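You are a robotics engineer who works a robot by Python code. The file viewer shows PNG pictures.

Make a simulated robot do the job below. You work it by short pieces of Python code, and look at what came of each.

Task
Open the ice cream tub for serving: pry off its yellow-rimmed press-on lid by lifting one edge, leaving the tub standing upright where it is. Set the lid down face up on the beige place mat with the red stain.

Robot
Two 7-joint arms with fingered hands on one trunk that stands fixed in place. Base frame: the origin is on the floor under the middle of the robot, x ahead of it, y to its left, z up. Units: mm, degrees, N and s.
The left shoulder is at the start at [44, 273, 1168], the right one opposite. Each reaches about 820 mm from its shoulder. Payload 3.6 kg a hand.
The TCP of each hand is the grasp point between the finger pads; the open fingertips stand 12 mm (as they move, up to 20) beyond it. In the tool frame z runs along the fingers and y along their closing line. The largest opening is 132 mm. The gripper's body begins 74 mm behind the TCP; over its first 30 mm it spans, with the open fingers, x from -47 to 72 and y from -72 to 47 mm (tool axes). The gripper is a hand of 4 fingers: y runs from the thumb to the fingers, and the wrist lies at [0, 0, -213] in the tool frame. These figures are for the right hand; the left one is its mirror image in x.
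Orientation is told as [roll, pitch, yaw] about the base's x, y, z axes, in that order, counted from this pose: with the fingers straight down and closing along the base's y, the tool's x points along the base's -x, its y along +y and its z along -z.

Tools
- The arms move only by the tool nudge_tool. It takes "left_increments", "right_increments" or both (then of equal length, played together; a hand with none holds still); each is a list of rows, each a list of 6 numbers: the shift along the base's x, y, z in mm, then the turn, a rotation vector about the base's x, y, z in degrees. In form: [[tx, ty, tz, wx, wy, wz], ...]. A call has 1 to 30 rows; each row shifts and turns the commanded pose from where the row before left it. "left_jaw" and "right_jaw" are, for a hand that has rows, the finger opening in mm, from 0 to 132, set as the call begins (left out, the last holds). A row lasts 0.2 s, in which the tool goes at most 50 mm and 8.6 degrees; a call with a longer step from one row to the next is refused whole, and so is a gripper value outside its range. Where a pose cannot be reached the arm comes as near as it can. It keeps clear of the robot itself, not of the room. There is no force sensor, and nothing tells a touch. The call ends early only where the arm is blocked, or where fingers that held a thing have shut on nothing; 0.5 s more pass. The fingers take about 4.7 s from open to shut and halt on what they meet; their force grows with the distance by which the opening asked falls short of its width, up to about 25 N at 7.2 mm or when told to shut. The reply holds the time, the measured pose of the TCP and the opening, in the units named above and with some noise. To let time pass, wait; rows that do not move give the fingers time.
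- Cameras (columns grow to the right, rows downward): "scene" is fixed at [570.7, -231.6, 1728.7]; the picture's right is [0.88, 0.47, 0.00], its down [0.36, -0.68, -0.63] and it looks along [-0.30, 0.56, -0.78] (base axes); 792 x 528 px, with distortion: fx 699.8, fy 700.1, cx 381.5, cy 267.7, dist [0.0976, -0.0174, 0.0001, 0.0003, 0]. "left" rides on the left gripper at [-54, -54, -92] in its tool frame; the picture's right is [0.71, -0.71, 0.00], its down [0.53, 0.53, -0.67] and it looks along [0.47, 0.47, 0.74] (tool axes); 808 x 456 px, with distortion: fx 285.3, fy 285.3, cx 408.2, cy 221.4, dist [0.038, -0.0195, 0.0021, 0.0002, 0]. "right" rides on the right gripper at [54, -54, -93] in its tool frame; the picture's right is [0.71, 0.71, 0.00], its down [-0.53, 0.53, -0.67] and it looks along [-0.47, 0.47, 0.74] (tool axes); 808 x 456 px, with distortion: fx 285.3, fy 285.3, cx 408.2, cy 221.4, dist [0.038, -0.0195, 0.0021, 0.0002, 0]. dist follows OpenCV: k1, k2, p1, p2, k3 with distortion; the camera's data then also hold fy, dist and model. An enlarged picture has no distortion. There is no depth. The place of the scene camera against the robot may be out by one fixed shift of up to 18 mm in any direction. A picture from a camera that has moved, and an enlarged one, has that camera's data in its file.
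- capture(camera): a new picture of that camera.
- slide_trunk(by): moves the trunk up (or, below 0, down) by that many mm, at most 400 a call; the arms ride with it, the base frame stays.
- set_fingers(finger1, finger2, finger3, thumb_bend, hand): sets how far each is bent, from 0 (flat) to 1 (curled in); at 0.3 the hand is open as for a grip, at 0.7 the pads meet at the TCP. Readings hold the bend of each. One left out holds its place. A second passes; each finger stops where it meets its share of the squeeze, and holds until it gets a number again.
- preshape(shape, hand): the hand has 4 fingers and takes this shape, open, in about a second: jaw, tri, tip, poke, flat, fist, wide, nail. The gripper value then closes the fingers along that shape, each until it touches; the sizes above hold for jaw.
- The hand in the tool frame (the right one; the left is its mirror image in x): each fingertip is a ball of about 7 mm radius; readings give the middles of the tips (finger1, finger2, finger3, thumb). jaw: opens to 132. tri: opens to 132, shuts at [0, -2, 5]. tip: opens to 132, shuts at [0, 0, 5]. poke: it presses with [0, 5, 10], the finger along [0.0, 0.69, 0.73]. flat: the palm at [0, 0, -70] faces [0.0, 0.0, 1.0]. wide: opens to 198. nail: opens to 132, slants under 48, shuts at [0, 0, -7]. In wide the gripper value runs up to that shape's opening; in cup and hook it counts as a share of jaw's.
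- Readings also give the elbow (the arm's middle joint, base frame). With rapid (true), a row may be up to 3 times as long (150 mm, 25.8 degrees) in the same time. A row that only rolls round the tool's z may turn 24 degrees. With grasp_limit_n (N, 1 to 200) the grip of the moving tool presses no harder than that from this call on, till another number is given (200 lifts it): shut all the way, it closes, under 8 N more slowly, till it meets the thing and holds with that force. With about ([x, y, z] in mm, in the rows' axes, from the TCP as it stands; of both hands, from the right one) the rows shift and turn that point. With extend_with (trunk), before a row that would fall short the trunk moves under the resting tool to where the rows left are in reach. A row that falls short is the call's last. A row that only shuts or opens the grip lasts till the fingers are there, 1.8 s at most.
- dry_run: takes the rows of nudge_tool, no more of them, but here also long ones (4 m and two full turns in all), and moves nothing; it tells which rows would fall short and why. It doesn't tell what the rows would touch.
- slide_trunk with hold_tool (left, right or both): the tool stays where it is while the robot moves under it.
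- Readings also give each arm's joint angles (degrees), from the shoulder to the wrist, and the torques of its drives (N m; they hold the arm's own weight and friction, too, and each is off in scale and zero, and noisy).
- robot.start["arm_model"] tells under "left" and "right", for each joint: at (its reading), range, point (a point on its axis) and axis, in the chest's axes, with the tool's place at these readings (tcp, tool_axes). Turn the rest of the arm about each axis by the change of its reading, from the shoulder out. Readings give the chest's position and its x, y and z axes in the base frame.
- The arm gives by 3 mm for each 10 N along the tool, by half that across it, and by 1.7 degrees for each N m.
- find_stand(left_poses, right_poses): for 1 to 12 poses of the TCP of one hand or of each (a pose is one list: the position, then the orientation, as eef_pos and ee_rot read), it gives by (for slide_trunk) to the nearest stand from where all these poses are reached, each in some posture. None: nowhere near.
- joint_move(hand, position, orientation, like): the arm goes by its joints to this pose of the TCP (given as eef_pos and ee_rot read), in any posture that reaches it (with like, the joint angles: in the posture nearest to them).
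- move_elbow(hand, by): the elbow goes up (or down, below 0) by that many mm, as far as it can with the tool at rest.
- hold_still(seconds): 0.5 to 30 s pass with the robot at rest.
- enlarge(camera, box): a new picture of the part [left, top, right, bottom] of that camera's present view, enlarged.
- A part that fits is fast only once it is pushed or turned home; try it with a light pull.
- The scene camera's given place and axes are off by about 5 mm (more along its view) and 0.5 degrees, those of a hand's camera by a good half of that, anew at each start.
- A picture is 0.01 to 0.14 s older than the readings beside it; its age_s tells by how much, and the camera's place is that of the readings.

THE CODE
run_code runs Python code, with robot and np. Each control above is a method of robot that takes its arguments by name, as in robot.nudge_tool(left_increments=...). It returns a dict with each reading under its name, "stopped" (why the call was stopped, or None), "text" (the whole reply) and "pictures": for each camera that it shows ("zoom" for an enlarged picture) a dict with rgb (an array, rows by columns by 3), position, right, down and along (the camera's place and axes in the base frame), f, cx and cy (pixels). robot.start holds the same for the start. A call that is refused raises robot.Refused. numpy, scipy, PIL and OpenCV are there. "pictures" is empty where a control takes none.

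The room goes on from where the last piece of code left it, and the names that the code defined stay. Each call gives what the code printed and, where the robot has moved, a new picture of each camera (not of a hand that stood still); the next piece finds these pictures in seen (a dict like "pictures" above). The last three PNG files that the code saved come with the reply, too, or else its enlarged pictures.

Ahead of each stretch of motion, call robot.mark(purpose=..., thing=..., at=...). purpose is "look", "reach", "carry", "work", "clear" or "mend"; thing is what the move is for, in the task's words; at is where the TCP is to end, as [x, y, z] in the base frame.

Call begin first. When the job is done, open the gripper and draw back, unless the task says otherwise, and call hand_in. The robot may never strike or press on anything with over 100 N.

Request:
begin()

```text
The code runs in /workdir/runs/start0.
time_s: 0.0
left_eef_pos: [333.7, 410.8, 1229.0]
left_ee_rot: [0.0, 0.0, 0.0]
left_width: 132.0
left_shape: jaw
left_bend: [0.3, 0.3, 0.3, 0.3]
left_fingertips: [[-72.7, -0.1, 5.2], [0.7, 72.1, 4.7], [73.3, -0.5, 5.6], [-0.4, -72.9, 4.1]]
left_joint angles: [127.7, 96.4, -87.8, 102.3, -56.7, 115.2, -52.7]
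left_joint torques: [6.92, -3.34, 4.56, -1.96, 0.01, -0.01, 0.01]
left_elbow: [115.9, 542.8, 1307.9]
right_eef_pos: [417.3, 28.2, 1133.5]
right_ee_rot: [0.0, 0.2, 0.0]
right_width: 132.0
right_shape: jaw
right_bend: [0.3, 0.3, 0.3, 0.3]
right_fingertips: [[72.1, 0.3, 4.5], [-0.5, 71.7, 5.6], [-72.2, 0.0, 4.9], [-0.5, -73.2, 4.7]]
right_joint angles: [105.1, 18.8, -54.4, 74.6, 98.4, -110.8, -8.9]
right_joint torques: [10.52, 5.44, 5.19, 0.23, -0.04, 0.16, -0.2]
right_elbow: [345.9, -232.6, 1239.2]
trunk travel left (down, up): [-414.0, 261.0]
chest position: [7.9, 0.2, 1138.1]
chest axes: [[0.9994, -0.0001, -0.0332], [0.0001, 1.0, -0.0001], [0.0332, 0.0001, 0.9994]]
at 0 s; pictures: scene, right, left
```

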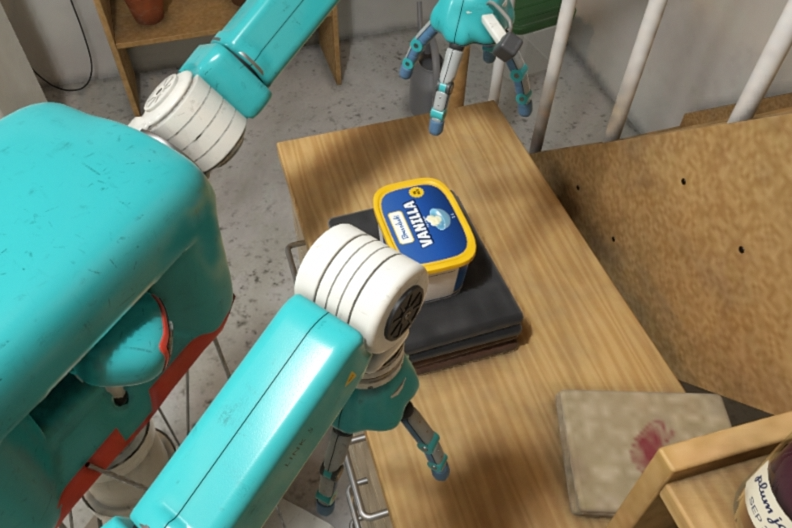

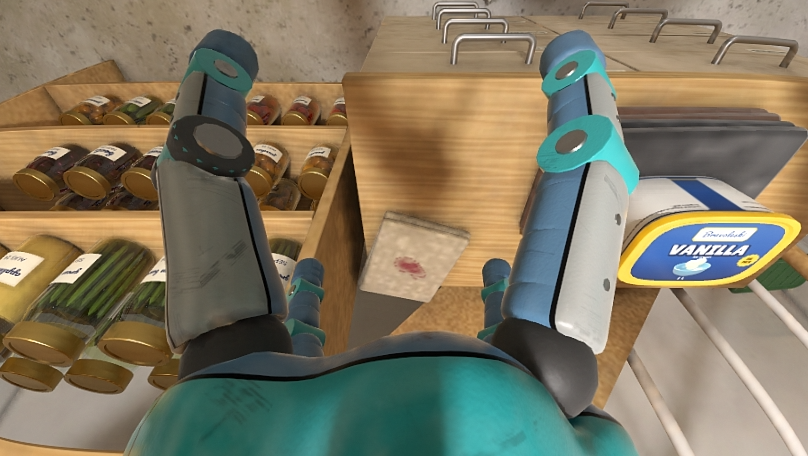

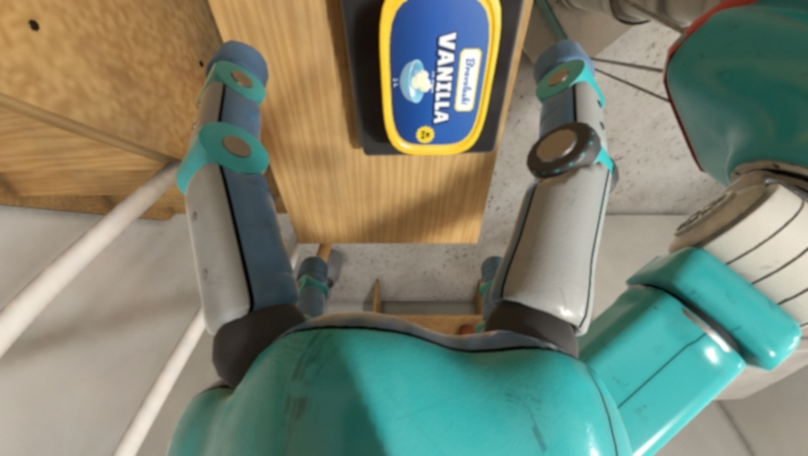

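```python
from PIL import Image
print(robot.start.keys())
for k,v in robot.start['pictures'].items():
    print(k,{a:b for a,b in v.items() if a!='rgb'})
print(robot.start['arm_model'])
Z={}
def zoom(cam,box,name):
    r=robot.enlarge(camera=cam,box=box)
    p=r['pictures']['zoom']; Z[name]=p
    Image.fromarray(p['rgb']).save(name+'.png')
    print(name,p['rgb'].shape,{a:b for a,b in p.items() if a!='rgb'})
    return p
zoom('scene',[320,150,560,390],'s1')
zoom('right',[600,90,808,310],'r1')
zoom('left',[330,0,530,180],'l1')
```

```text
dict_keys(['stopped', 'text', 'time_s', 'left_eef_pos', 'left_ee_rot', 'left_width', 'left_shape', 'left_bend', 'left_fingertips', 'left_joint angles', 'left_joint torques', 'left_elbow', 'right_eef_pos', 'right_ee_rot', 'right_width', 'right_shape', 'right_bend', 'right_fingertips', 'right_joint angles', 'right_joint torques', 'right_elbow', 'trunk travel left (down, up)', 'chest position', 'chest axes', 'pictures', 'arm_model'])
scene {'position': array([ 570.7, -231.6, 1728.7]), 'right': array([0.8826, 0.4702, 0.    ]), 'down': array([ 0.3645, -0.6841, -0.6318]), 'along': array([-0.2971,  0.5576, -0.7752]), 'f': 699.8, 'cx': 381.5, 'cy': 267.7, 'fy': 700.1, 'dist': array([ 0.0976, -0.0174,  0.0001,  0.0003,  0.    ]), 'model': 'radial', 'age_s': 0.087}
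right {'position': array([ 361.7,  -26.3, 1226.4]), 'right': array([-0.708 ,  0.7062,  0.0028]), 'down': array([0.5268, 0.5255, 0.6681]), 'along': array([ 0.4704,  0.4745, -0.7441]), 'f': 285.3, 'cx': 408.2, 'cy': 221.4, 'fy': 285.3, 'dist': array([ 0.038 , -0.0195,  0.0021,  0.0002,  0.    ]), 'model': 'radial', 'age_s': 0.019}
left {'position': array([ 387.7,  354.8, 1322. ]), 'right': array([-0.7073, -0.7069,  0.0035]), 'down': array([-0.5247,  0.5283,  0.6676]), 'along': array([-0.4737,  0.4704, -0.7445]), 'f': 285.3, 'cx': 408.2, 'cy': 221.4, 'fy': 285.3, 'dist': array([ 0.038 , -0.0195,  0.0021,  0.0002,  0.    ]), 'model': 'radial', 'age_s': 0.05}
{'left': {'at': [127.7, 96.44, -87.84, 102.29, -56.71, 115.23, -52.66], 'range': [[-66.0, 170.0], [-23.0, 147.0], [-147.0, 147.0], [2.0, 144.0], [-164.0, 164.0], [-115.0, 115.0], [-172.0, 172.0]], 'point': [[19.0, 214.5, 1.5], [34.9, 273.0, 32.5], [48.7, 357.7, 69.9], [102.8, 544.7, 173.1], [176.6, 517.6, 229.3], [314.6, 410.2, 317.5], [316.5, 410.2, 262.5]], 'axis': [[0.0002, -0.9553, -0.2956], [-0.6122, -0.2339, 0.7553], [-0.1473, -0.9048, -0.3995], [0.641, 0.2203, -0.7352], [-0.7047, 0.5486, -0.45], [0.6061, 0.7951, 0.0201], [-0.0333, 0.0001, 0.9994]], 'slides': [False, False, False, False, False, False, False], 'tcp': [321.7, 410.2, 104.7], 'tool_axes': [[-0.9994, 0.0, -0.0333], [0.0, 1.0, -0.0001], [0.0333, -0.0001, -0.9994]]}, 'right': {'at': [105.07, 18.82, -54.36, 74.57, 98.36, -110.85, -8.88], 'range': [[-66.0, 170.0], [-23.0, 147.0], [-147.0, 147.0], [2.0, 144.0], [-164.0, 164.0], [-115.0, 115.0], [-172.0, 172.0]], 'point': [[19.0, -214.6, 1.5], [38.4, -275.2, 25.7], [128.8, -270.5, 49.8], [335.7, -232.2, 114.9], [376.0, -153.0, 153.0], [401.8, 27.8, 223.7], [403.6, 27.8, 168.7]], 'axis': [[-0.0002, -0.9554, 0.2955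], [0.2608, -0.2853, -0.9223], [0.965, 0.0497, 0.2575], [-0.2281, -0.3259, 0.9175], [0.1319, 0.9233, 0.3608], [0.9876, -0.1537, 0.0324], [0.0329, 0.0004, -0.9995]], 'slides': [False, False, False, False, False, False, False], 'tcp': [408.8, 27.9, 10.9], 'tool_axes': [[-0.9995, -0.0007, -0.0329], [-0.0008, 1.0, 0.0004], [0.0329, 0.0004, -0.9995]]}}
s1 (524, 792, 3) {'position': array([ 570.7, -231.6, 1728.7]), 'right': array([0.8826, 0.4702, 0.    ]), 'down': array([ 0.3645, -0.6841, -0.6318]), 'along': array([-0.2971,  0.5576, -0.7752]), 'f': 1533.2, 'cx': 269.0, 'cy': 256.8, 'age_s': 0.087}
r1 (455, 808, 3) {'position': array([ 361.7,  -26.3, 1226.4]), 'right': array([-0.708 ,  0.7062,  0.0028]), 'down': array([0.5268, 0.5255, 0.6681]), 'along': array([ 0.4704,  0.4745, -0.7441]), 'f': 584.5, 'cx': -107.8, 'cy': 275.7, 'age_s': 0.019}
l1 (455, 808, 3) {'position': array([ 387.7,  354.8, 1322. ]), 'right': array([-0.7073, -0.7069,  0.0035]), 'down': array([-0.5247,  0.5283,  0.6676]), 'along': array([-0.4737,  0.4704, -0.7445]), 'f': 730.6, 'cx': 348.8, 'cy': 560.8, 'age_s': 0.05}
at 0 s; pictures: s1.png, r1.png, l1.png
```

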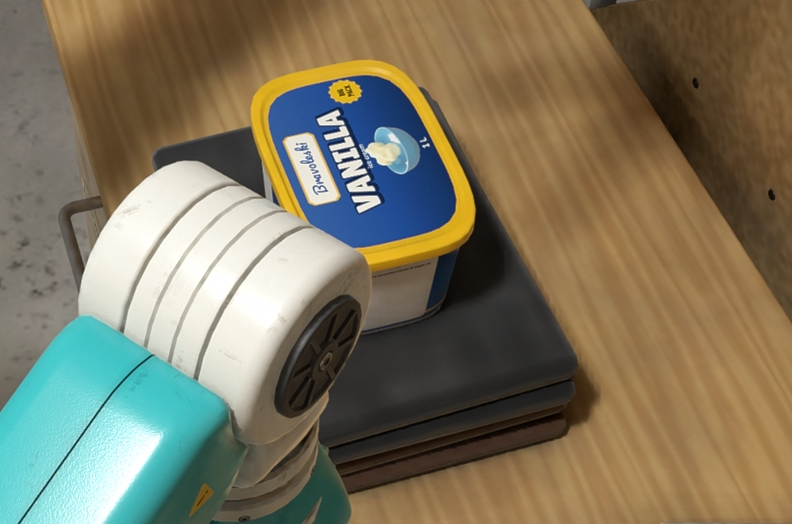

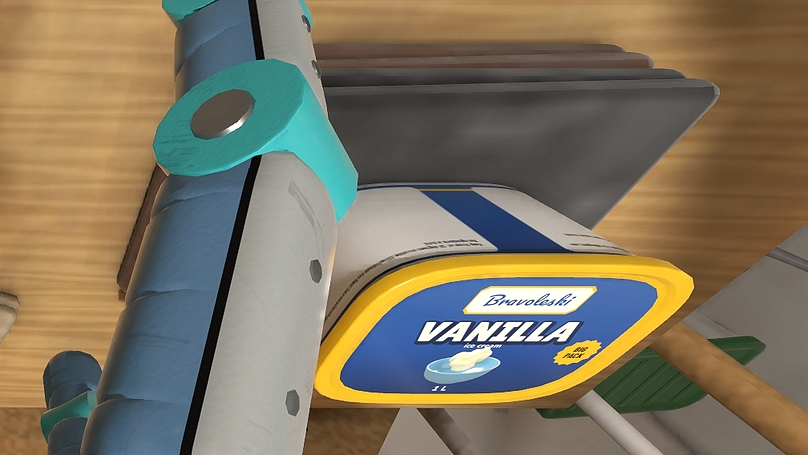

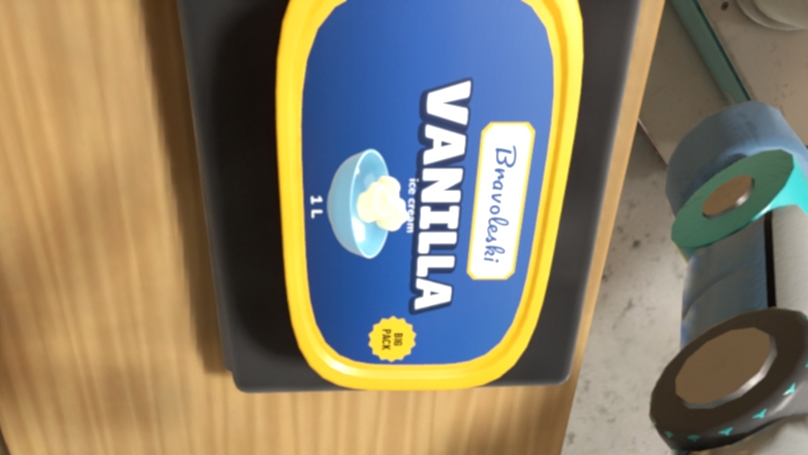

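```python
zoom('scene',[360,170,500,310],'s2')
zoom('right',[610,160,808,300],'r2')
zoom('left',[360,0,520,160],'l2')
```

```text
s2 (524, 792, 3) {'position': array([ 570.7, -231.6, 1728.7]), 'right': array([0.8826, 0.4702, 0.    ]), 'down': array([ 0.3645, -0.6841, -0.6318]), 'along': array([-0.2971,  0.5576, -0.7752]), 'f': 2623.3, 'cx': 214.7, 'cy': 365.3, 'age_s': 0.087}
r2 (455, 808, 3) {'position': array([ 361.7,  -26.3, 1226.4]), 'right': array([-0.708 ,  0.7062,  0.0028]), 'down': array([0.5268, 0.5255, 0.6681]), 'along': array([ 0.4704,  0.4745, -0.7441]), 'f': 925.9, 'cx': -568.9, 'cy': 203.7, 'age_s': 0.019}
l2 (455, 808, 3) {'position': array([ 387.7,  354.8, 1322. ]), 'right': array([-0.7073, -0.7069,  0.0035]), 'down': array([-0.5247,  0.5283,  0.6676]), 'along': array([-0.4737,  0.4704, -0.7445]), 'f': 823.4, 'cx': 313.1, 'cy': 631.8, 'age_s': 0.05}
at 0 s; pictures: s2.png, r2.png, l2.png
```

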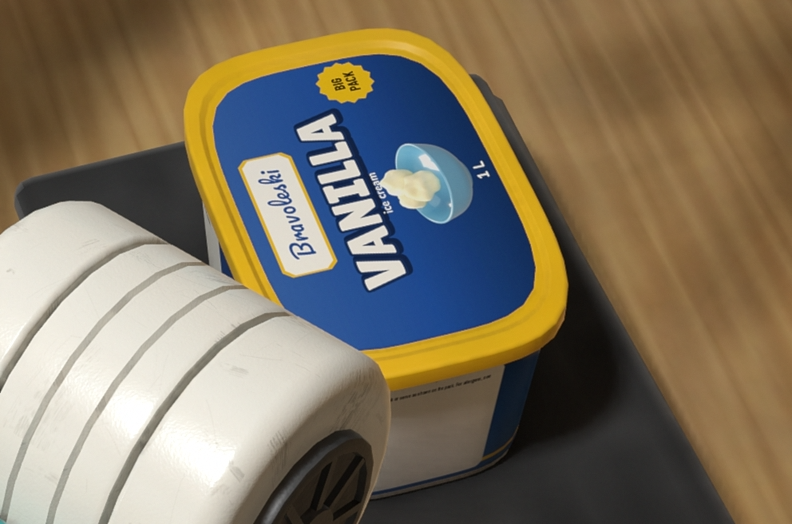

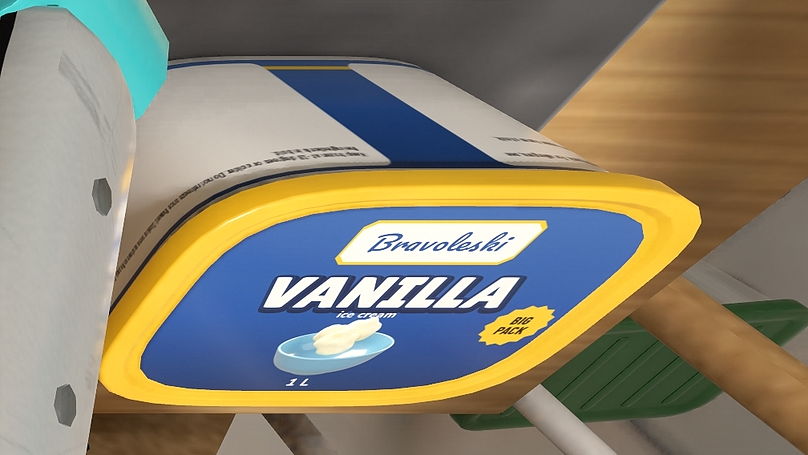

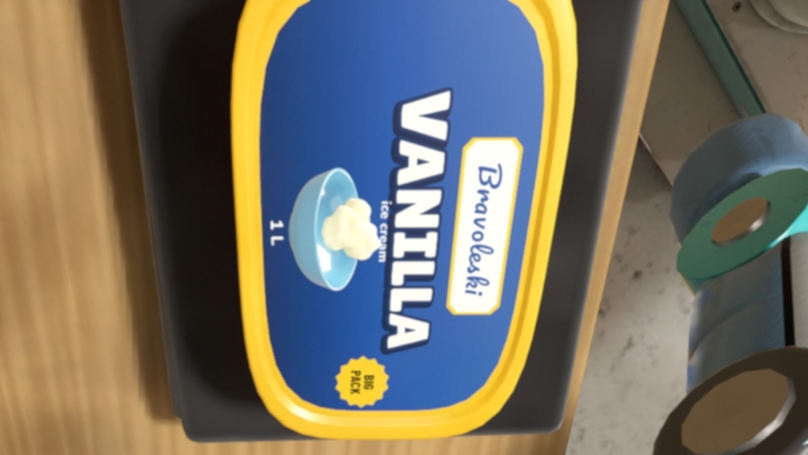

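```python
import cv2
np.set_printoptions(precision=1,suppress=True)
def ray(p,uv):
    u,v=uv
    fy=p.get('fy',p['f'])
    if 'dist' in p and p['dist'] is not None:
        K=np.array([[p['f'],0,p['cx']],[0,fy,p['cy']],[0,0,1.]])
        x,y=cv2.undistortPoints(np.array([[[u,v]]],float),K,np.array(p['dist'],float))[0,0]
    else:
        x,y=(u-p['cx'])/p['f'],(v-p['cy'])/fy
    d=x*np.array(p['right'])+y*np.array(p['down'])+np.array(p['along'])
    return np.array(p['position'],float),d/np.linalg.norm(d)
def proj(p,X):
    X=np.atleast_2d(X)-np.array(p['position'])
    c=np.stack([X@p['right'],X@p['down'],X@p['along']],1)
    fy=p.get('fy',p['f'])
    K=np.array([[p['f'],0,p['cx']],[0,fy,p['cy']],[0,0,1.]])
    d=np.array(p['dist'],float) if p.get('dist') is not None else np.zeros(5)
    return cv2.projectPoints(c,np.zeros(3),np.zeros(3),K,d)[0][:,0]
def tri(obs):
    A=np.zeros((3,3));b=np.zeros(3);rs=[]
    for p,uv in obs:
        o,d=ray(p,uv);M=np.eye(3)-np.outer(d,d);A+=M;b+=M@o;rs.append((o,M))
    X=np.linalg.solve(A,b)
    return X,[round(float(np.linalg.norm(M@(X-o))),1) for o,M in rs]
def onz(p,uv,z):
    o,d=ray(p,uv);return o+d*(z-o[2])/d[2]
S=robot.start['pictures']
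pts={'badge':((345,83),(516,326),(362,381)),
'1L':((481,170),(298,382),(277,233)),
'Vtopleft':((367,290),(269,277),(450,90)),
'Abotright':((334,113),(506,307),(388,349)),
'labelc':((287,214),(441,243),(484,226))}
for k,(a,b,c) in pts.items():
    print(k,tri([(Z['s2'],a),(Z['r2'],b),(Z['l2'],c)]),tri([(Z['r2'],b),(Z['l2'],c)]))
```

```text
badge (array([ 265.8,  445.2, 1000. ]), [3.4, 4.2, 1.1]) (array([ 264.5,  445.6, 1001. ]), [2.5, 2.5])
1L (array([331.2, 428.9, 998.7]), [4.2, 3.6, 0.6]) (array([ 329.6,  428.7, 1000.7]), [1.4, 1.4])
Vtopleft (array([320.5, 355.7, 996.6]), [2.8, 2.3, 0.7]) (array([319.7, 356.2, 998.2]), [0.6, 0.6])
Abotright (array([268.1, 428.7, 999.9]), [4.4, 5.5, 1.2]) (array([ 266.3,  429. , 1001.1]), [3.3, 3.3])
labelc (array([277.3, 373.3, 999.2]), [3.3, 4.5, 1.5]) (array([ 276.2,  373.7, 1000.5]), [2.9, 2.9])
at 0 s; pictures: none, as the robot has not moved
```

```python
def ortho(p,z,x0,x1,y0,y1,s=3,grid=20):
    # image: up = +x, left = +y
    H=int((x1-x0)*s);W=int((y1-y0)*s)
    xs=x1-(np.arange(H)+.5)/s; ys=y1-(np.arange(W)+.5)/s
    X,Y=np.meshgrid(xs,ys,indexing='ij')
    P=np.stack([X.ravel(),Y.ravel(),np.full(X.size,z)],1)
    D=P-np.array(p['position'])
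    zc=D@p['along'];x=D@p['right']/zc;y=D@p['down']/zc
    if p.get('dist') is not None:
        k1,k2,p1,p2,k3=p['dist'];r2=x*x+y*y;f=1+k1*r2+k2*r2*r2
        x,y=x*f+2*p1*x*y+p2*(r2+2*x*x),y*f+p1*(r2+2*y*y)+2*p2*x*y
    u=(x*p['f']+p['cx']).reshape(H,W).astype('f4');v=(y*p.get('fy',p['f'])+p['cy']).reshape(H,W).astype('f4')
    u[zc.reshape(H,W)<=0]=-1
    im=cv2.remap(p['rgb'],u,v,cv2.INTER_CUBIC).copy()
    if grid:
        ov=im.copy()
        for gx in range(int(np.ceil(x0/grid)*grid),int(x1),grid):
            r=int((x1-gx)*s);cv2.line(ov,(0,r),(W,r),(0,255,0),1);cv2.putText(im,str(gx),(2,r-2),0,.4,(255,0,0),1);cv2.putText(ov,str(gx),(2,r-2),0,.4,(255,0,0),1)
        for gy in range(int(np.ceil(y0/grid)*grid),int(y1),grid):
            c=int((y1-gy)*s);cv2.line(ov,(c,0),(c,H),(0,255,0),1);cv2.putText(im,str(gy),(c+2,10),0,.4,(255,0,0),1);cv2.putText(ov,str(gy),(c+2,10),0,.4,(255,0,0),1)
        im=(0.7*im+0.3*ov).astype('u1')
    return im
def save(im,n): Image.fromarray(im).save(n+'.png')
save(ortho(Z['s2'],1000,180,420,270,510),'o1')
save(ortho(Z['r2'],1000,180,420,270,510),'o2')
save(ortho(S['left'],1000,180,420,270,510),'o3')
```

```text
at 0 s; pictures: o1.png, o2.png, o3.png
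```

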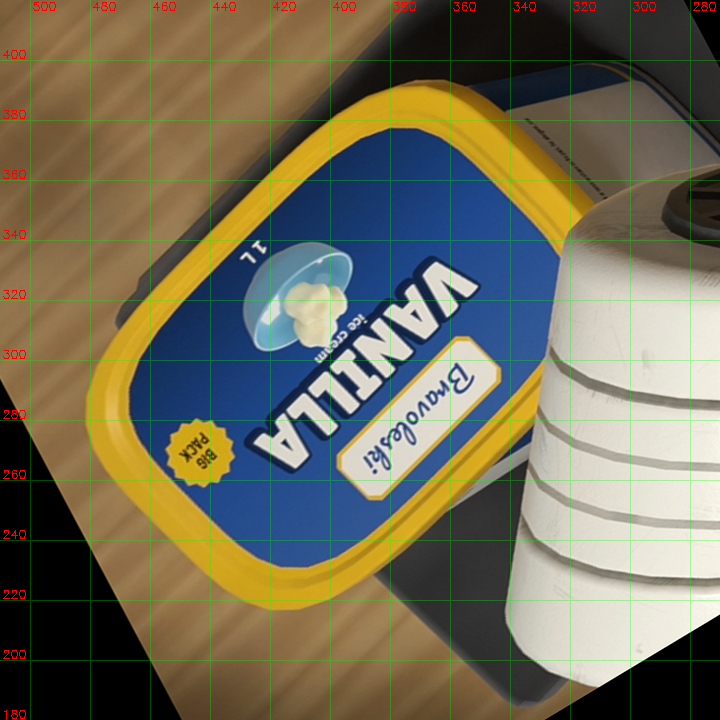

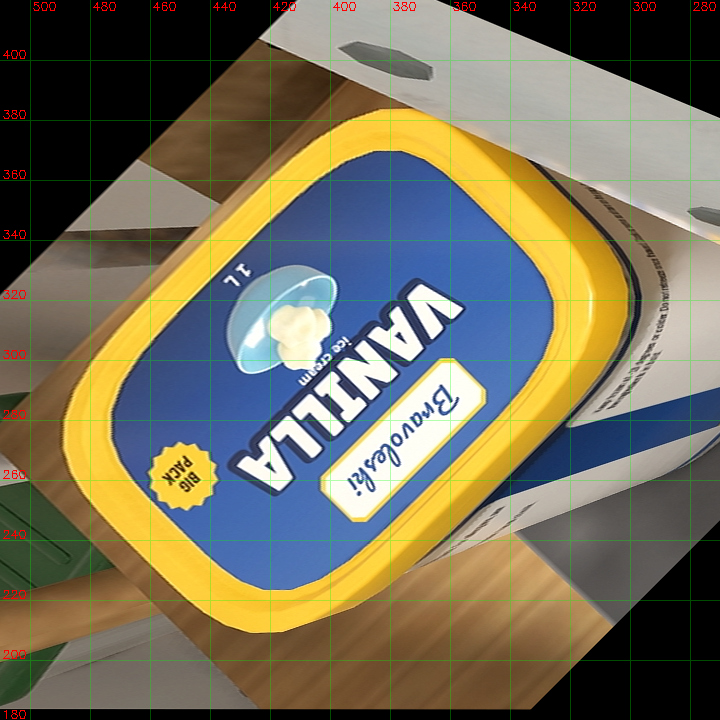

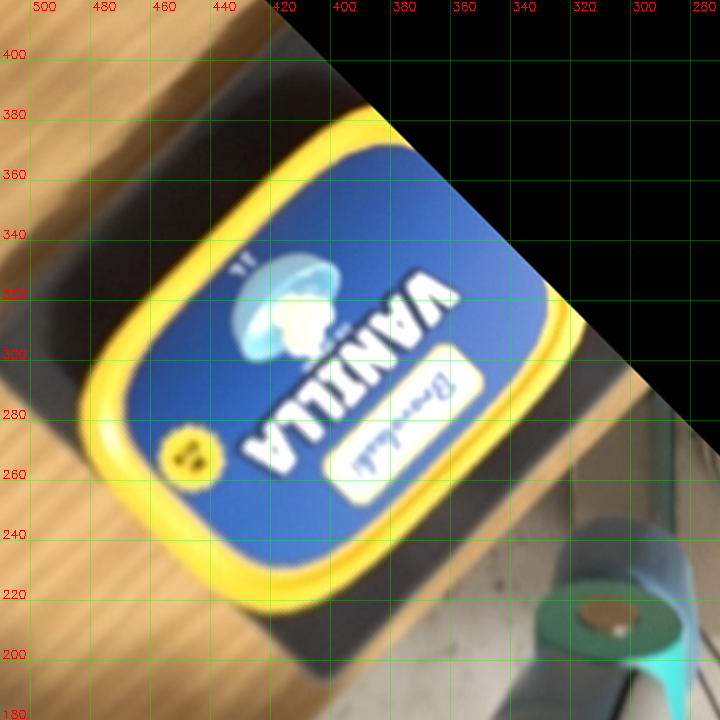

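```python
zoom('scene',[530,360,792,528],'s3')
zoom('right',[320,170,510,350],'r3')
zoom('scene',[380,240,560,390],'s4')
```

```text
s3 (524, 792, 3) {'position': array([ 570.7, -231.6, 1728.7]), 'right': array([0.9, 0.5, 0. ]), 'down': array([ 0.4, -0.7, -0.6]), 'along': array([-0.3,  0.6, -0.8]), 'f': 2200.3, 'cx': -459.2, 'cy': -281.0, 'age_s': 0.087}
r3 (455, 808, 3) {'position': array([ 361.7,  -26.3, 1226.4]), 'right': array([-0.7,  0.7,  0. ]), 'down': array([0.5, 0.5, 0.7]), 'along': array([ 0.5,  0.5, -0.7]), 'f': 726.6, 'cx': 386.8, 'cy': 130.9, 'age_s': 0.019}
s4 (524, 792, 3) {'position': array([ 570.7, -231.6, 1728.7]), 'right': array([0.9, 0.5, 0. ]), 'down': array([ 0.4, -0.7, -0.6]), 'along': array([-0.3,  0.6, -0.8]), 'f': 2450.5, 'cx': 88.0, 'cy': 96.9, 'age_s': 0.087}
at 0 s; pictures: s3.png, r3.png, s4.png
```

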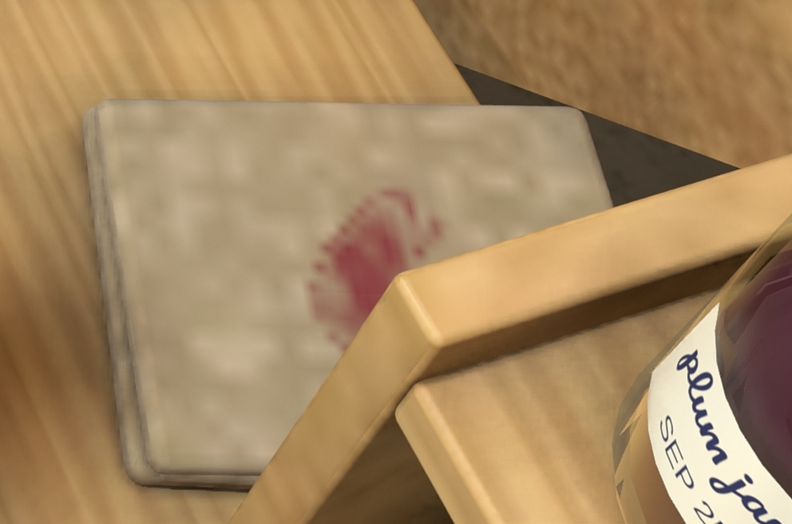

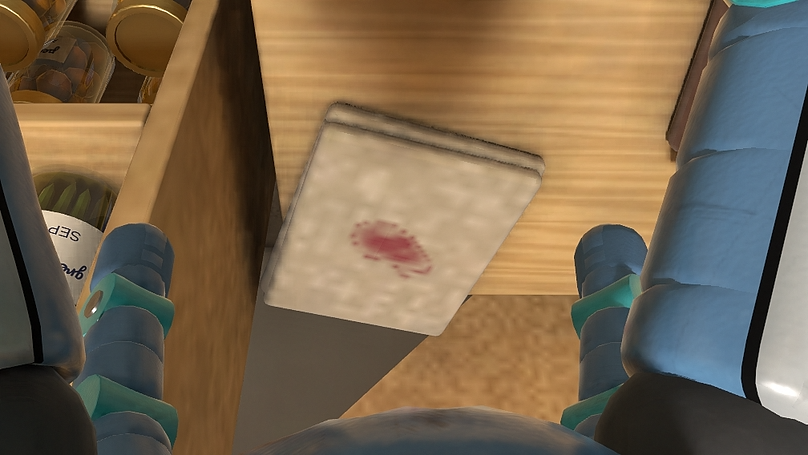

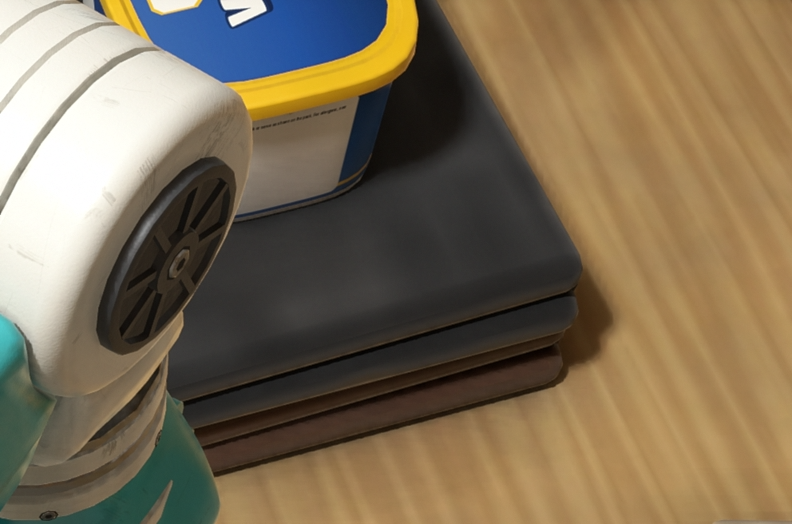

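```python
for k,(a,b) in {'m1':((100,102),(541,175)),'m2':((583,108),(440,335)),'m3':((155,472),(327,124)),'stain':((368,268),(390,246))}.items():
    print(k,tri([(Z['s3'],a),(Z['r3'],b)]))
# table corners
print('t1',tri([(S['scene'],(278,143)),(S['left'],(477,243))]))
print('t2',tri([(S['scene'],(495,101)),(S['left'],(299,243))]))
print('stack1',tri([(Z['s1'],(156,153)),(Z['l1'],(567,382)),(Z['r1'],(718,90))]))
print('stack2',tri([(Z['s1'],(425,88)),(Z['l1'],(238,390))]))
# shelf corner
zoom('right',[180,40,460,400],'r4')
save(ortho(S['scene'],870,0,900,-200,800,s=0.9,grid=100),'o1')
save(ortho(S['right'],870,0,900,-200,800,s=0.9,grid=100),'o2')
```

```text
m1 (array([559.6, 337. , 832.7]), [3.5, 3.5])
m2 (array([754.7, 434.5, 840.4]), [5.1, 5.1])
m3 (array([637.3, 185.5, 830.3]), [4.6, 4.6])
stain (array([688.8, 303.9, 847. ]), [2.5, 2.5])
t1 (array([-97. , 596.1, 829.2]), [0.8, 0.8])
t2 (array([226.5, 886.2, 848. ]), [4.8, 4.8])
stack1 (array([130. , 413.8, 902.6]), [4.2, 1.2, 4.3])
stack2 (array([276.9, 567.5, 900.4]), [3.2, 3.2])
r4 (455, 808, 3) {'position': array([ 361.7,  -26.3, 1226.4]), 'right': array([-0.7,  0.7,  0. ]), 'down': array([0.5, 0.5, 0.7]), 'along': array([ 0.5,  0.5, -0.7]), 'f': 365.4, 'cx': 514.7, 'cy': 230.2, 'age_s': 0.019}
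at 0 s; pictures: r4.png, o1.png, o2.png
```

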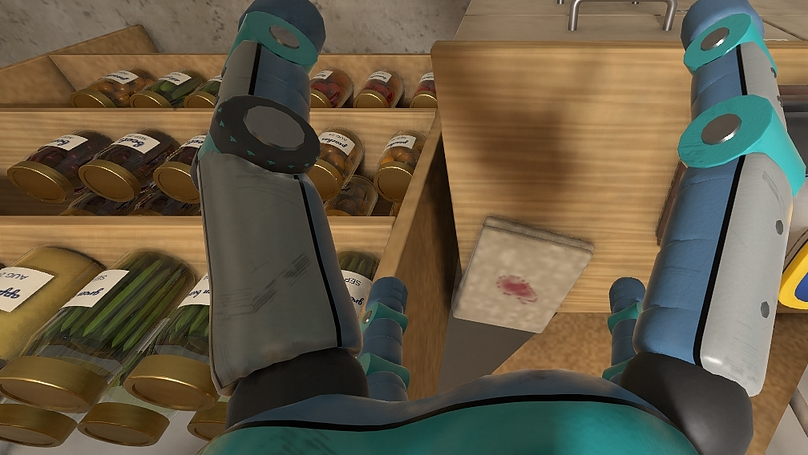

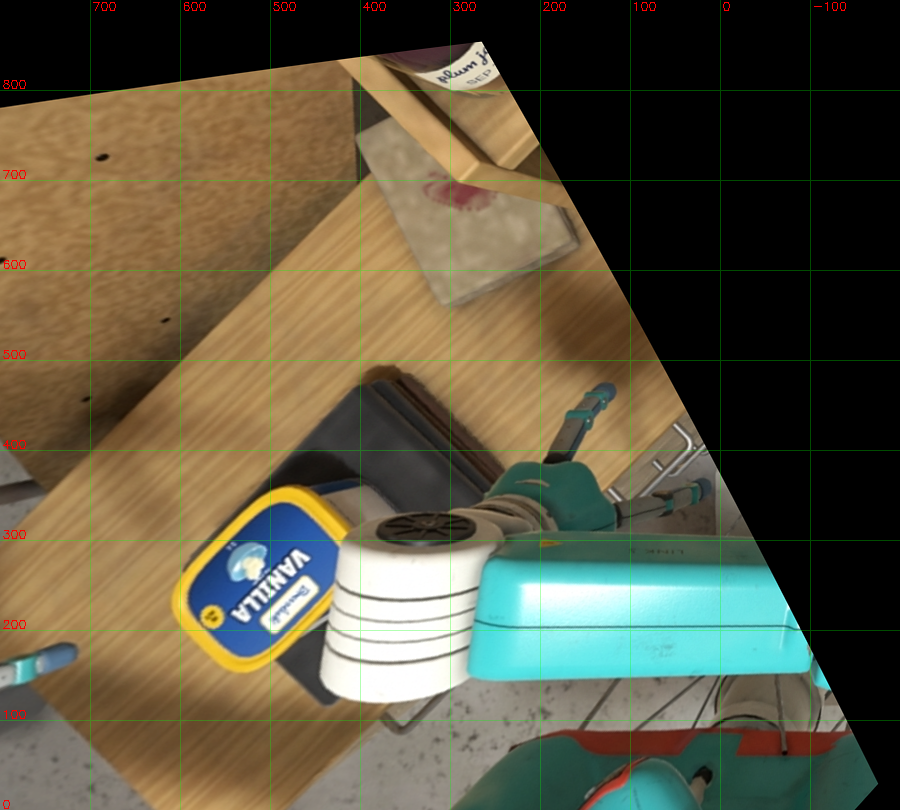

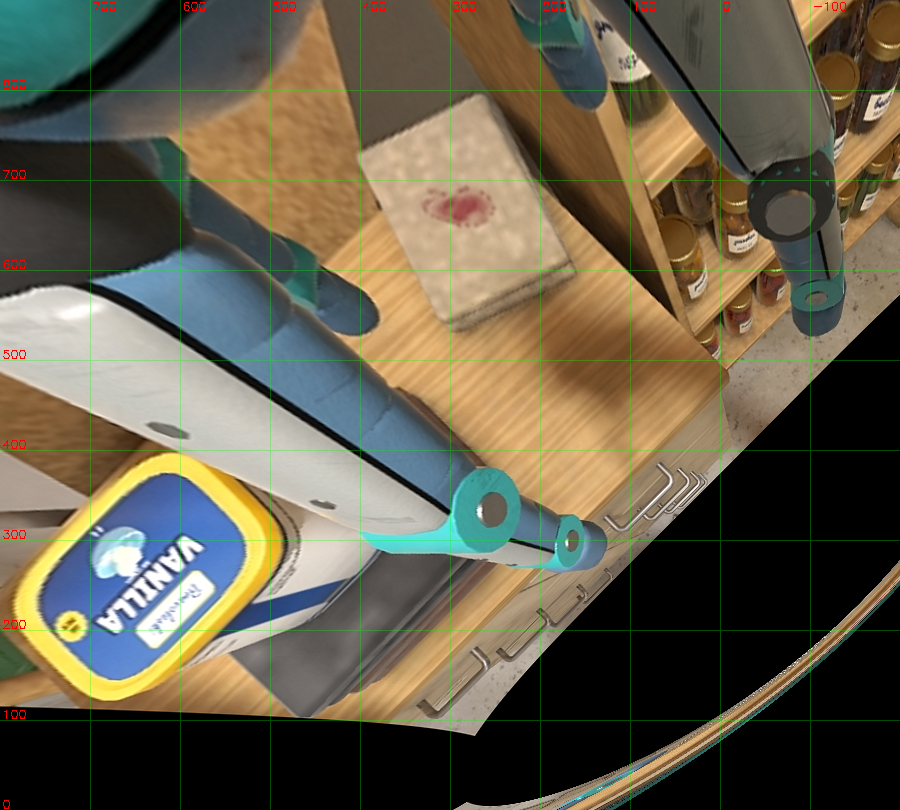

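```python
zoom('scene',[385,0,555,145],'s5')
zoom('scene',[300,340,470,528],'s6')
zoom('right',[480,10,680,340],'r5')
```

```text
s5 (524, 792, 3) {'position': array([ 570.7, -231.6, 1728.7]), 'right': array([0.9, 0.5, 0. ]), 'down': array([ 0.4, -0.7, -0.6]), 'along': array([-0.3,  0.6, -0.8]), 'f': 2572.7, 'cx': 73.6, 'cy': 970.5, 'age_s': 0.087}
s6 (524, 792, 3) {'position': array([ 570.7, -231.6, 1728.7]), 'right': array([0.9, 0.5, 0. ]), 'down': array([ 0.4, -0.7, -0.6]), 'along': array([-0.3,  0.6, -0.8]), 'f': 1983.5, 'cx': 386.1, 'cy': -204.2, 'age_s': 0.087}
r5 (455, 808, 3) {'position': array([ 361.7,  -26.3, 1226.4]), 'right': array([-0.7,  0.7,  0. ]), 'down': array([0.5, 0.5, 0.7]), 'along': array([ 0.5,  0.5, -0.7]), 'f': 397.2, 'cx': 185.7, 'cy': 291.8, 'age_s': 0.019}
at 0 s; pictures: s5.png, s6.png, r5.png
```

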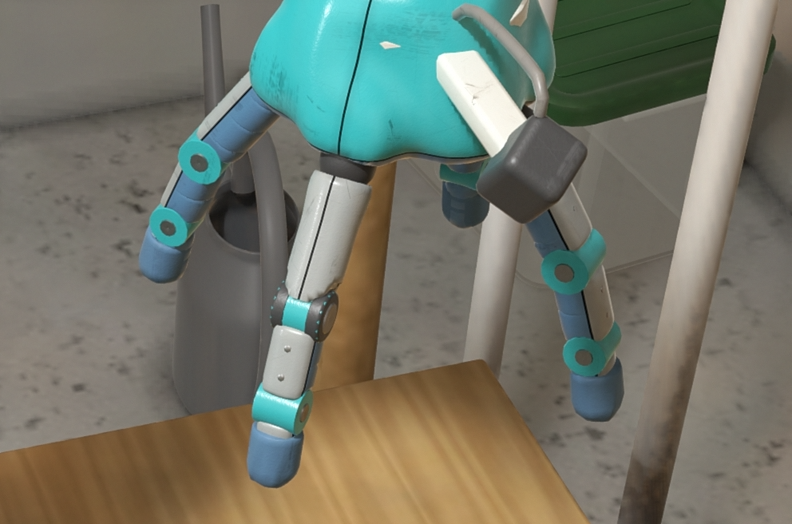

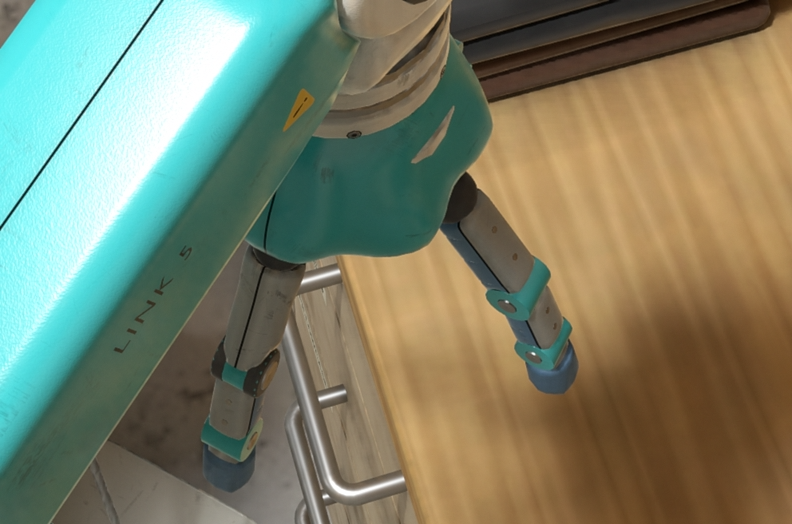

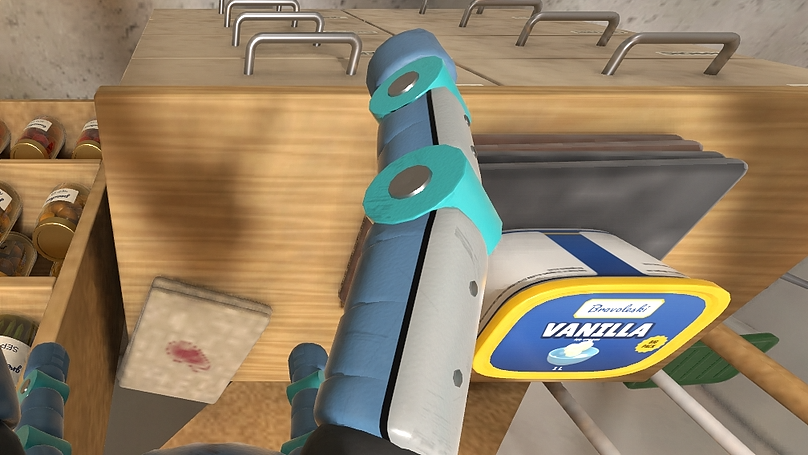

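```python
from scipy.spatial.transform import Rotation as Rot
from scipy.optimize import least_squares
R0=np.diag([-1.,1,-1])
def Rof(rpy): return Rot.from_euler('xyz',rpy,degrees=True).as_matrix()@R0
def rpyof(R): return Rot.from_matrix(R@R0.T).as_euler('xyz',degrees=True)
st=robot.start
def tips(r,h): return np.array(r[h+'_eef_pos'])+np.array(r[h+'_fingertips'])@Rof(r[h+'_ee_rot']).T
print(proj(Z['s5'],tips(st,'left')));print(proj(Z['s6'],tips(st,'right')))
print(proj(S['right'],tips(st,'right')));print(proj(S['left'],tips(st,'left')))
def onplane(p,uv,n,c):
    o,d=ray(p,uv);n=np.array(n,float);return o+d*(c-o@n)/(d@n)
for uv,yy in [((565,272),401),((584,357),402),((597,398),411),((199,162),401),((167,228),402),((161,262),411)]:
    print(onplane(Z['s5'],uv,[0,1,0],yy)-st['left_eef_pos'])
```

```text
[[579.5 389.5]
 [451.  202.5]
 [159.  258.5]
 [268.5 449.8]]
[[161.2 143.4]
 [445.7  72.4]
 [543.9 333.5]
 [233.7 427.2]]
[[568.3  78.6]
 [496.6 275.5]
 [313.9 276.5]
 [237.6  75.8]]
[[238.7  75.4]
 [313.9 277.7]
 [498.8 275.9]
 [567.8  74.7]]
[64.3 -9.8 41.3]
[74.4 -8.8 13.6]
[78.5  0.2 -6.6]
[-56.1  -9.8  41.1]
[-66.8  -8.8  13.2]
[-72.9   0.2  -7.3]
at 0 s; pictures: none, as the robot has not moved
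```

```python
def corr(p,c):
    q=dict(p);R=Rot.from_rotvec(c[3:],degrees=True).as_matrix()
    B=np.stack([p['right'],p['down'],p['along']],1)
    q['position']=np.array(p['position'])+B@c[:3]
    B2=B@R
    q['right'],q['down'],q['along']=B2.T
    return q
obs=[] # (pointname,cam,pic,uv,sigma_px)
for k,(a,b,c) in pts.items():
    obs+=[(k,'scene',Z['s2'],a,2),(k,'right',Z['r2'],b,2.5),(k,'left',Z['l2'],c,2)]
for k,(a,b) in {'m1':((102,104),(540,176)),'m2':((582,109),(440,334)),'m3':((155,470),(328,125)),'stain':((368,268),(390,246))}.items():
    obs+=[(k,'scene',Z['s3'],a,6),(k,'right',Z['r3'],b,3)]
obs+=[('t1','scene',S['scene'],(278,143),1.5),('t1','left',S['left'],(477,243),1),('t2','scene',S['scene'],(495,101),1.5),('t2','left',S['left'],(299,243),1.5)]
obs+=[('st1','scene',Z['s1'],(156,153),3),('st1','left',Z['l1'],(566,381),3),('st1','right',Z['r1'],(717,92),3),('st2','scene',Z['s1'],(425,88),3),('st2','left',Z['l1'],(239,389),3)]
known=[('scene',Z['s5'],tips(st,'left')[i],uv,5) for i,uv in [(0,(597,398)),(1,(465,205)),(2,(161,262)),(3,(274,462))]]+[('scene',Z['s6'],tips(st,'right')[i],uv,5) for i,uv in [(2,(552,370)),(3,(228,467))]]
def bundle(obs,known):
    names=sorted({o[0] for o in obs})
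    X0=np.array([tri([(o[2],o[3]) for o in obs if o[0]==n])[0] for n in names])
    cams=['scene','right','left']
    sig=np.array([10,10,10,.4,.4,.4]+[2,2,2,.3,.3,.3]*2)
    def f(x):
        C=dict(zip(cams,x[:18].reshape(3,6)));X=dict(zip(names,x[18:].reshape(-1,3)))
        r=[x[:18]/sig]
        for n,c,p,uv,s in obs: r.append((proj(corr(p,C[c]),X[n])[0]-uv)/s)
        for c,p,P,uv,s in known: r.append((proj(corr(p,C[c]),P)[0]-uv)/s)
        for grp,s in [(list(pts),.5),(['m1','m2','m3','stain'],2),(['t1','t2'],1),(['st1','st2'],2)]:
            z=np.array([X[n][2] for n in grp]);r.append((z-z.mean())/s)
        return np.concatenate(r)
    s=least_squares(f,np.concatenate([np.zeros(18),X0.ravel()]),loss='soft_l1')
    C=dict(zip(cams,s.x[:18].reshape(3,6)));X=dict(zip(names,s.x[18:].reshape(-1,3)))
    print('cost',s.cost,len(s.fun))
    return C,X,s
C,X,s=bundle(obs,known)
np.set_printoptions(precision=2,suppress=True)
print(C);print(X);print(s.fun)
```

```text
cost 15.768059753422387 107
{'scene': array([ 3.53, -7.06, 16.77, -0.05, -0.34,  0.03]), 'right': array([ 0.8 ,  0.65,  2.06, -0.06, -0.15, -0.07]), 'left': array([ 0.86,  2.28, -0.84, -0.04, -0.07,  0.2 ])}
{'1L': array([329.33, 429.58, 999.73]), 'Abotright': array([266.4 , 430.28, 999.83]), 'Vtopleft': array([318.38, 356.24, 999.55]), 'badge': array([263.84, 446.91, 999.83]), 'labelc': array([275.58, 374.69, 999.89]), 'm1': array([552.31, 324.43, 853.6 ]), 'm2': array([740.96, 423.49, 854.09]), 'm3': array([624.76, 179.83, 853.49]), 'st1': array([129.34, 415.73, 903.59]), 'st2': array([273.42, 566.41, 903.8 ]), 'stain': array([679.56, 301.97, 854.91]), 't1': array([-101.48,  599.24,  828.95]), 't2': array([215.36, 909.53, 828.94])}
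[ 0.35 -0.71  1.68 -0.13 -0.86  0.09  0.4   0.32  1.03 -0.21 -0.5  -0.24
  0.43  1.14 -0.42 -0.12 -0.23  0.66  0.24  0.1  -0.23 -0.22  0.26  0.42
 -0.11 -0.08  0.83 -0.19 -0.54 -0.6   0.93  0.04  4.74  0.14  0.21 -0.45
 -0.92 -0.26 -2.56  0.22  0.15  0.49  0.08  0.62 -0.51  0.09  0.32  1.22
 -0.46  0.41  0.11  0.73  0.05 -0.05 -0.01 -0.11 -0.36 -0.39 -0.48  0.27
  0.71  0.88  1.59 -0.56 -0.1  -0.22 -0.05 -0.21 -0.29 -0.12 -0.31 -0.21
  0.07 -0.36 -0.09 -0.35  0.08 -0.13 -0.6   0.01 -0.45 -0.11 -0.48 -0.23
 -0.37  0.06  0.76  0.27  0.42 -0.51 -0.57 -0.2   0.43 -0.17  0.13 -0.08
 -0.43  0.14  0.24 -0.21  0.03 -0.26  0.44  0.   -0.   -0.05  0.05]
at 0 s; pictures: none, as the robot has not moved
```

```python
zoom('right',[740,185,808,260],'r6')
zoom('scene',[420,225,500,305],'s7')
zoom('scene',[355,170,435,250],'s8')
```

```text
r6 (455, 808, 3) {'position': array([ 361.7,  -26.3, 1226.4]), 'right': array([-0.71,  0.71,  0.  ]), 'down': array([0.53, 0.53, 0.67]), 'along': array([ 0.47,  0.47, -0.74]), 'f': 1731.4, 'cx': -1800.0, 'cy': 228.1, 'age_s': 0.019}
s7 (524, 792, 3) {'position': array([ 570.7, -231.6, 1728.7]), 'right': array([0.88, 0.47, 0.  ]), 'down': array([ 0.36, -0.68, -0.63]), 'along': array([-0.3 ,  0.56, -0.78]), 'f': 4588.7, 'cx': -117.5, 'cy': 279.5, 'age_s': 0.087}
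s8 (524, 792, 3) {'position': array([ 570.7, -231.6, 1728.7]), 'right': array([0.88, 0.47, 0.  ]), 'down': array([ 0.36, -0.68, -0.63]), 'along': array([-0.3 ,  0.56, -0.78]), 'f': 4593.4, 'cx': 307.4, 'cy': 639.7, 'age_s': 0.087}
at 0 s; pictures: r6.png, s7.png, s8.png
```

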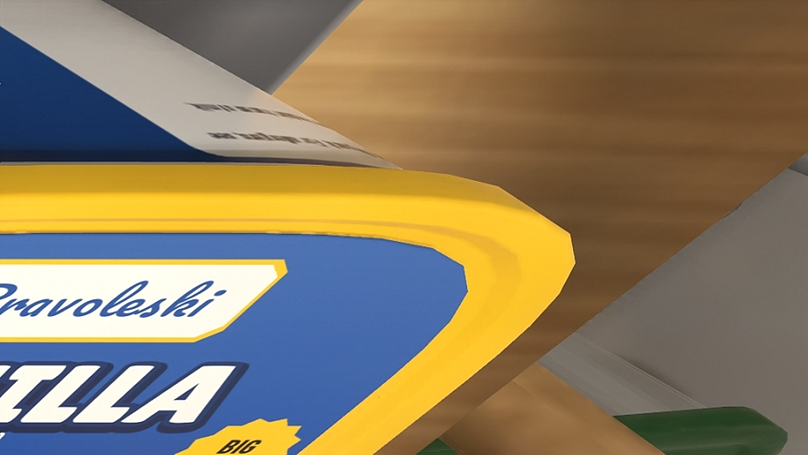

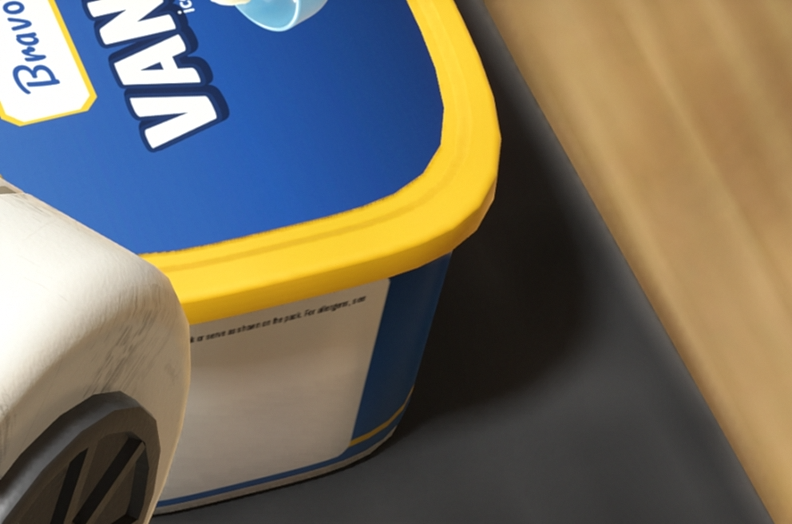

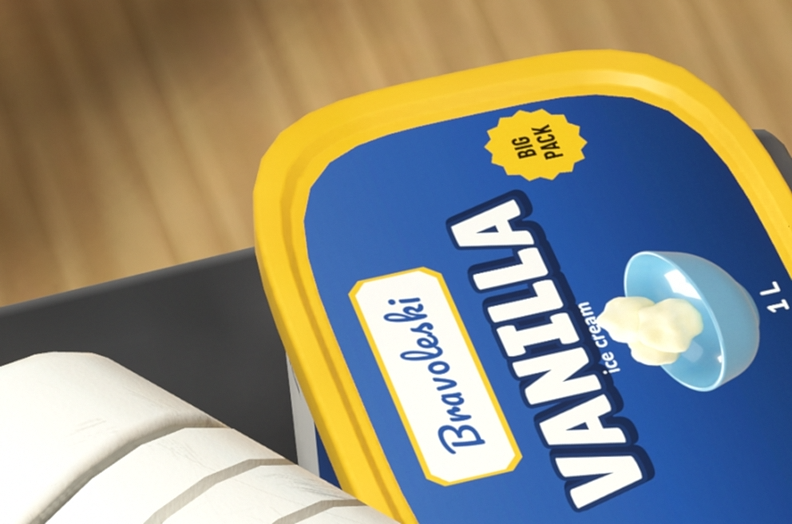

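```python
def yellow(im):
    h=cv2.cvtColor(im,cv2.COLOR_RGB2HSV).astype(int)
    return ((h[...,0]>18)&(h[...,0]<34)&(h[...,1]>165)&(h[...,2]>130)).astype('u1')
def sup(c,yaw,A,B,n,z,N=200):
    t=np.linspace(0,2*np.pi,N,endpoint=False)
    r=(np.abs(np.cos(t)/A)**n+np.abs(np.sin(t)/B)**n)**(-1/n)
    y=np.radians(yaw)
    return np.stack([c[0]+r*np.cos(t+y),c[1]+r*np.sin(t+y),np.full(N,z)],1)
def sdist(poly,pts_):
    hull=cv2.convexHull(poly.astype('f4'),returnPoints=False)[:,0]
    P=poly[hull];Q=np.roll(P,-1,0);e=Q-P;L=np.linalg.norm(e,axis=1);k=L>1e-6
    P=P[k];e=e[k]/L[k,None];nn=np.stack([e[:,1],-e[:,0]],1)
    if ((P.mean(0)-P[0])@nn[0])>0: nn=-nn
    return ((np.array(pts_,float)[:,None,:]-P[None])*nn[None]).sum(2).max(1)
sil={'s2':[(184,107),(190,86),(205,71),(225,60),(265,48),(320,35),(370,28),(400,29),(428,38),(455,60),(490,107),(530,183),(555,235),(567,268),(568,295),(564,320),(553,338),(535,352),(500,365),(450,378),(400,389),(185,140),(200,190),(215,232),(232,274)],
'r2':[(700,208),(702,225),(690,243),(660,272),(620,306),(570,344),(520,376),(480,392),(430,402),(350,405),(250,404),(170,403),(125,399),(104,385),(99,365),(105,325),(130,287),(165,246),(205,207),(250,185),(300,174),(380,170),(500,169),(600,172),(640,176),(665,184)],
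'l2':[(232,100),(231,160),(235,240),(243,330),(253,380),(272,413),(300,433),(340,439),(400,439),(450,436),(485,424),(515,392),(535,325),(555,235),(570,140),(578,60),(576,20),(240,25),(235,60)]}
cam_of={'s':'scene','r':'right','l':'left'}
ZC={k:corr(v,C[cam_of[k[0]]]) for k,v in Z.items()}
def f(x):
    P=np.vstack([sup(x[:2],x[2],x[3],x[4],x[5],x[6]),sup(x[:2],x[2],x[3],x[4],x[5],x[7])])
    return np.concatenate([sdist(proj(ZC[k],P),v) for k,v in sil.items()])
s=least_squares(f,[300,398,-45,92,66,4,1002,990],diff_step=1e-4);lid=s.x;print(s.x,np.abs(s.fun).mean(),s.fun)
body={'s2':[(538,355),(529,395),(519,435),(510,453),(490,469),(450,483),(400,494),(375,498),(203,205),(205,235),(208,260)],
'r2':[(170,59),(230,55),(300,55),(370,58),(410,64),(440,77),(500,111),(560,144),(600,167)]}
def f2(x):
    P=np.vstack([sup(lid[:2],lid[2],x[0],x[1],lid[5],lid[7]),sup(lid[:2],lid[2],x[0]*x[2],x[1]*x[2],lid[5],x[3])])
    return np.concatenate([sdist(proj(ZC[k],P),v) for k,v in body.items()]+[[(x[3]-906)/3]])
s=least_squares(f2,[85,58,.88,906],diff_step=1e-4);tub=s.x;print(s.x,s.fun)
for k in ['s2','r2','l2']:
    im=Z[k]['rgb'].copy()
    for P in [sup(lid[:2],*lid[2:7]),sup(lid[:2],*lid[2:6],lid[7]),sup(lid[:2],lid[2],tub[0],tub[1],lid[5],lid[7]),sup(lid[:2],lid[2],tub[0]*tub[2],tub[1]*tub[2],lid[5],tub[3])]:
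        cv2.polylines(im,[proj(ZC[k],P).round().astype('i4')],True,(255,0,0),1)
    save(im,'f'+k)
```

```text
[ 298.22  398.47  -44.87   84.65   58.29    4.13 1001.22  990.75] 1.0944044628072709 [ 0.91  1.12  0.05  0.39  0.77  1.71  0.01 -0.82 -1.21 -1.86  0.71  0.81
  0.73  1.95  1.72  1.9   0.67  0.65 -0.02  0.14 -0.68  0.46 -1.05  0.54
  0.74  0.84 -0.38 -0.92 -0.26  1.43  0.85  0.95  1.11  0.78 -0.9  -2.22
 -1.66  1.46  2.57 -4.36 -0.81  1.11 -1.65  0.83  1.66  1.24 -0.75 -0.47
 -1.84 -0.93  0.71 -1.23  1.48  2.33  1.08  0.32 -1.93 -0.81 -0.68 -0.63
 -0.86 -0.66  0.46 -1.68  1.38  0.06 -0.49 -1.25 -2.41 -2.54]
[ 79.94  54.36   0.92 910.14] [-0.5   1.2   1.94  0.75  0.82  1.13 -0.43 -1.92  0.56  1.72  1.37  1.3
  1.04  0.66 -1.62 -3.03 -1.97 -1.52 -0.2  -0.19  1.38]
at 0 s; pictures: fs2.png, fr2.png, fl2.png
```

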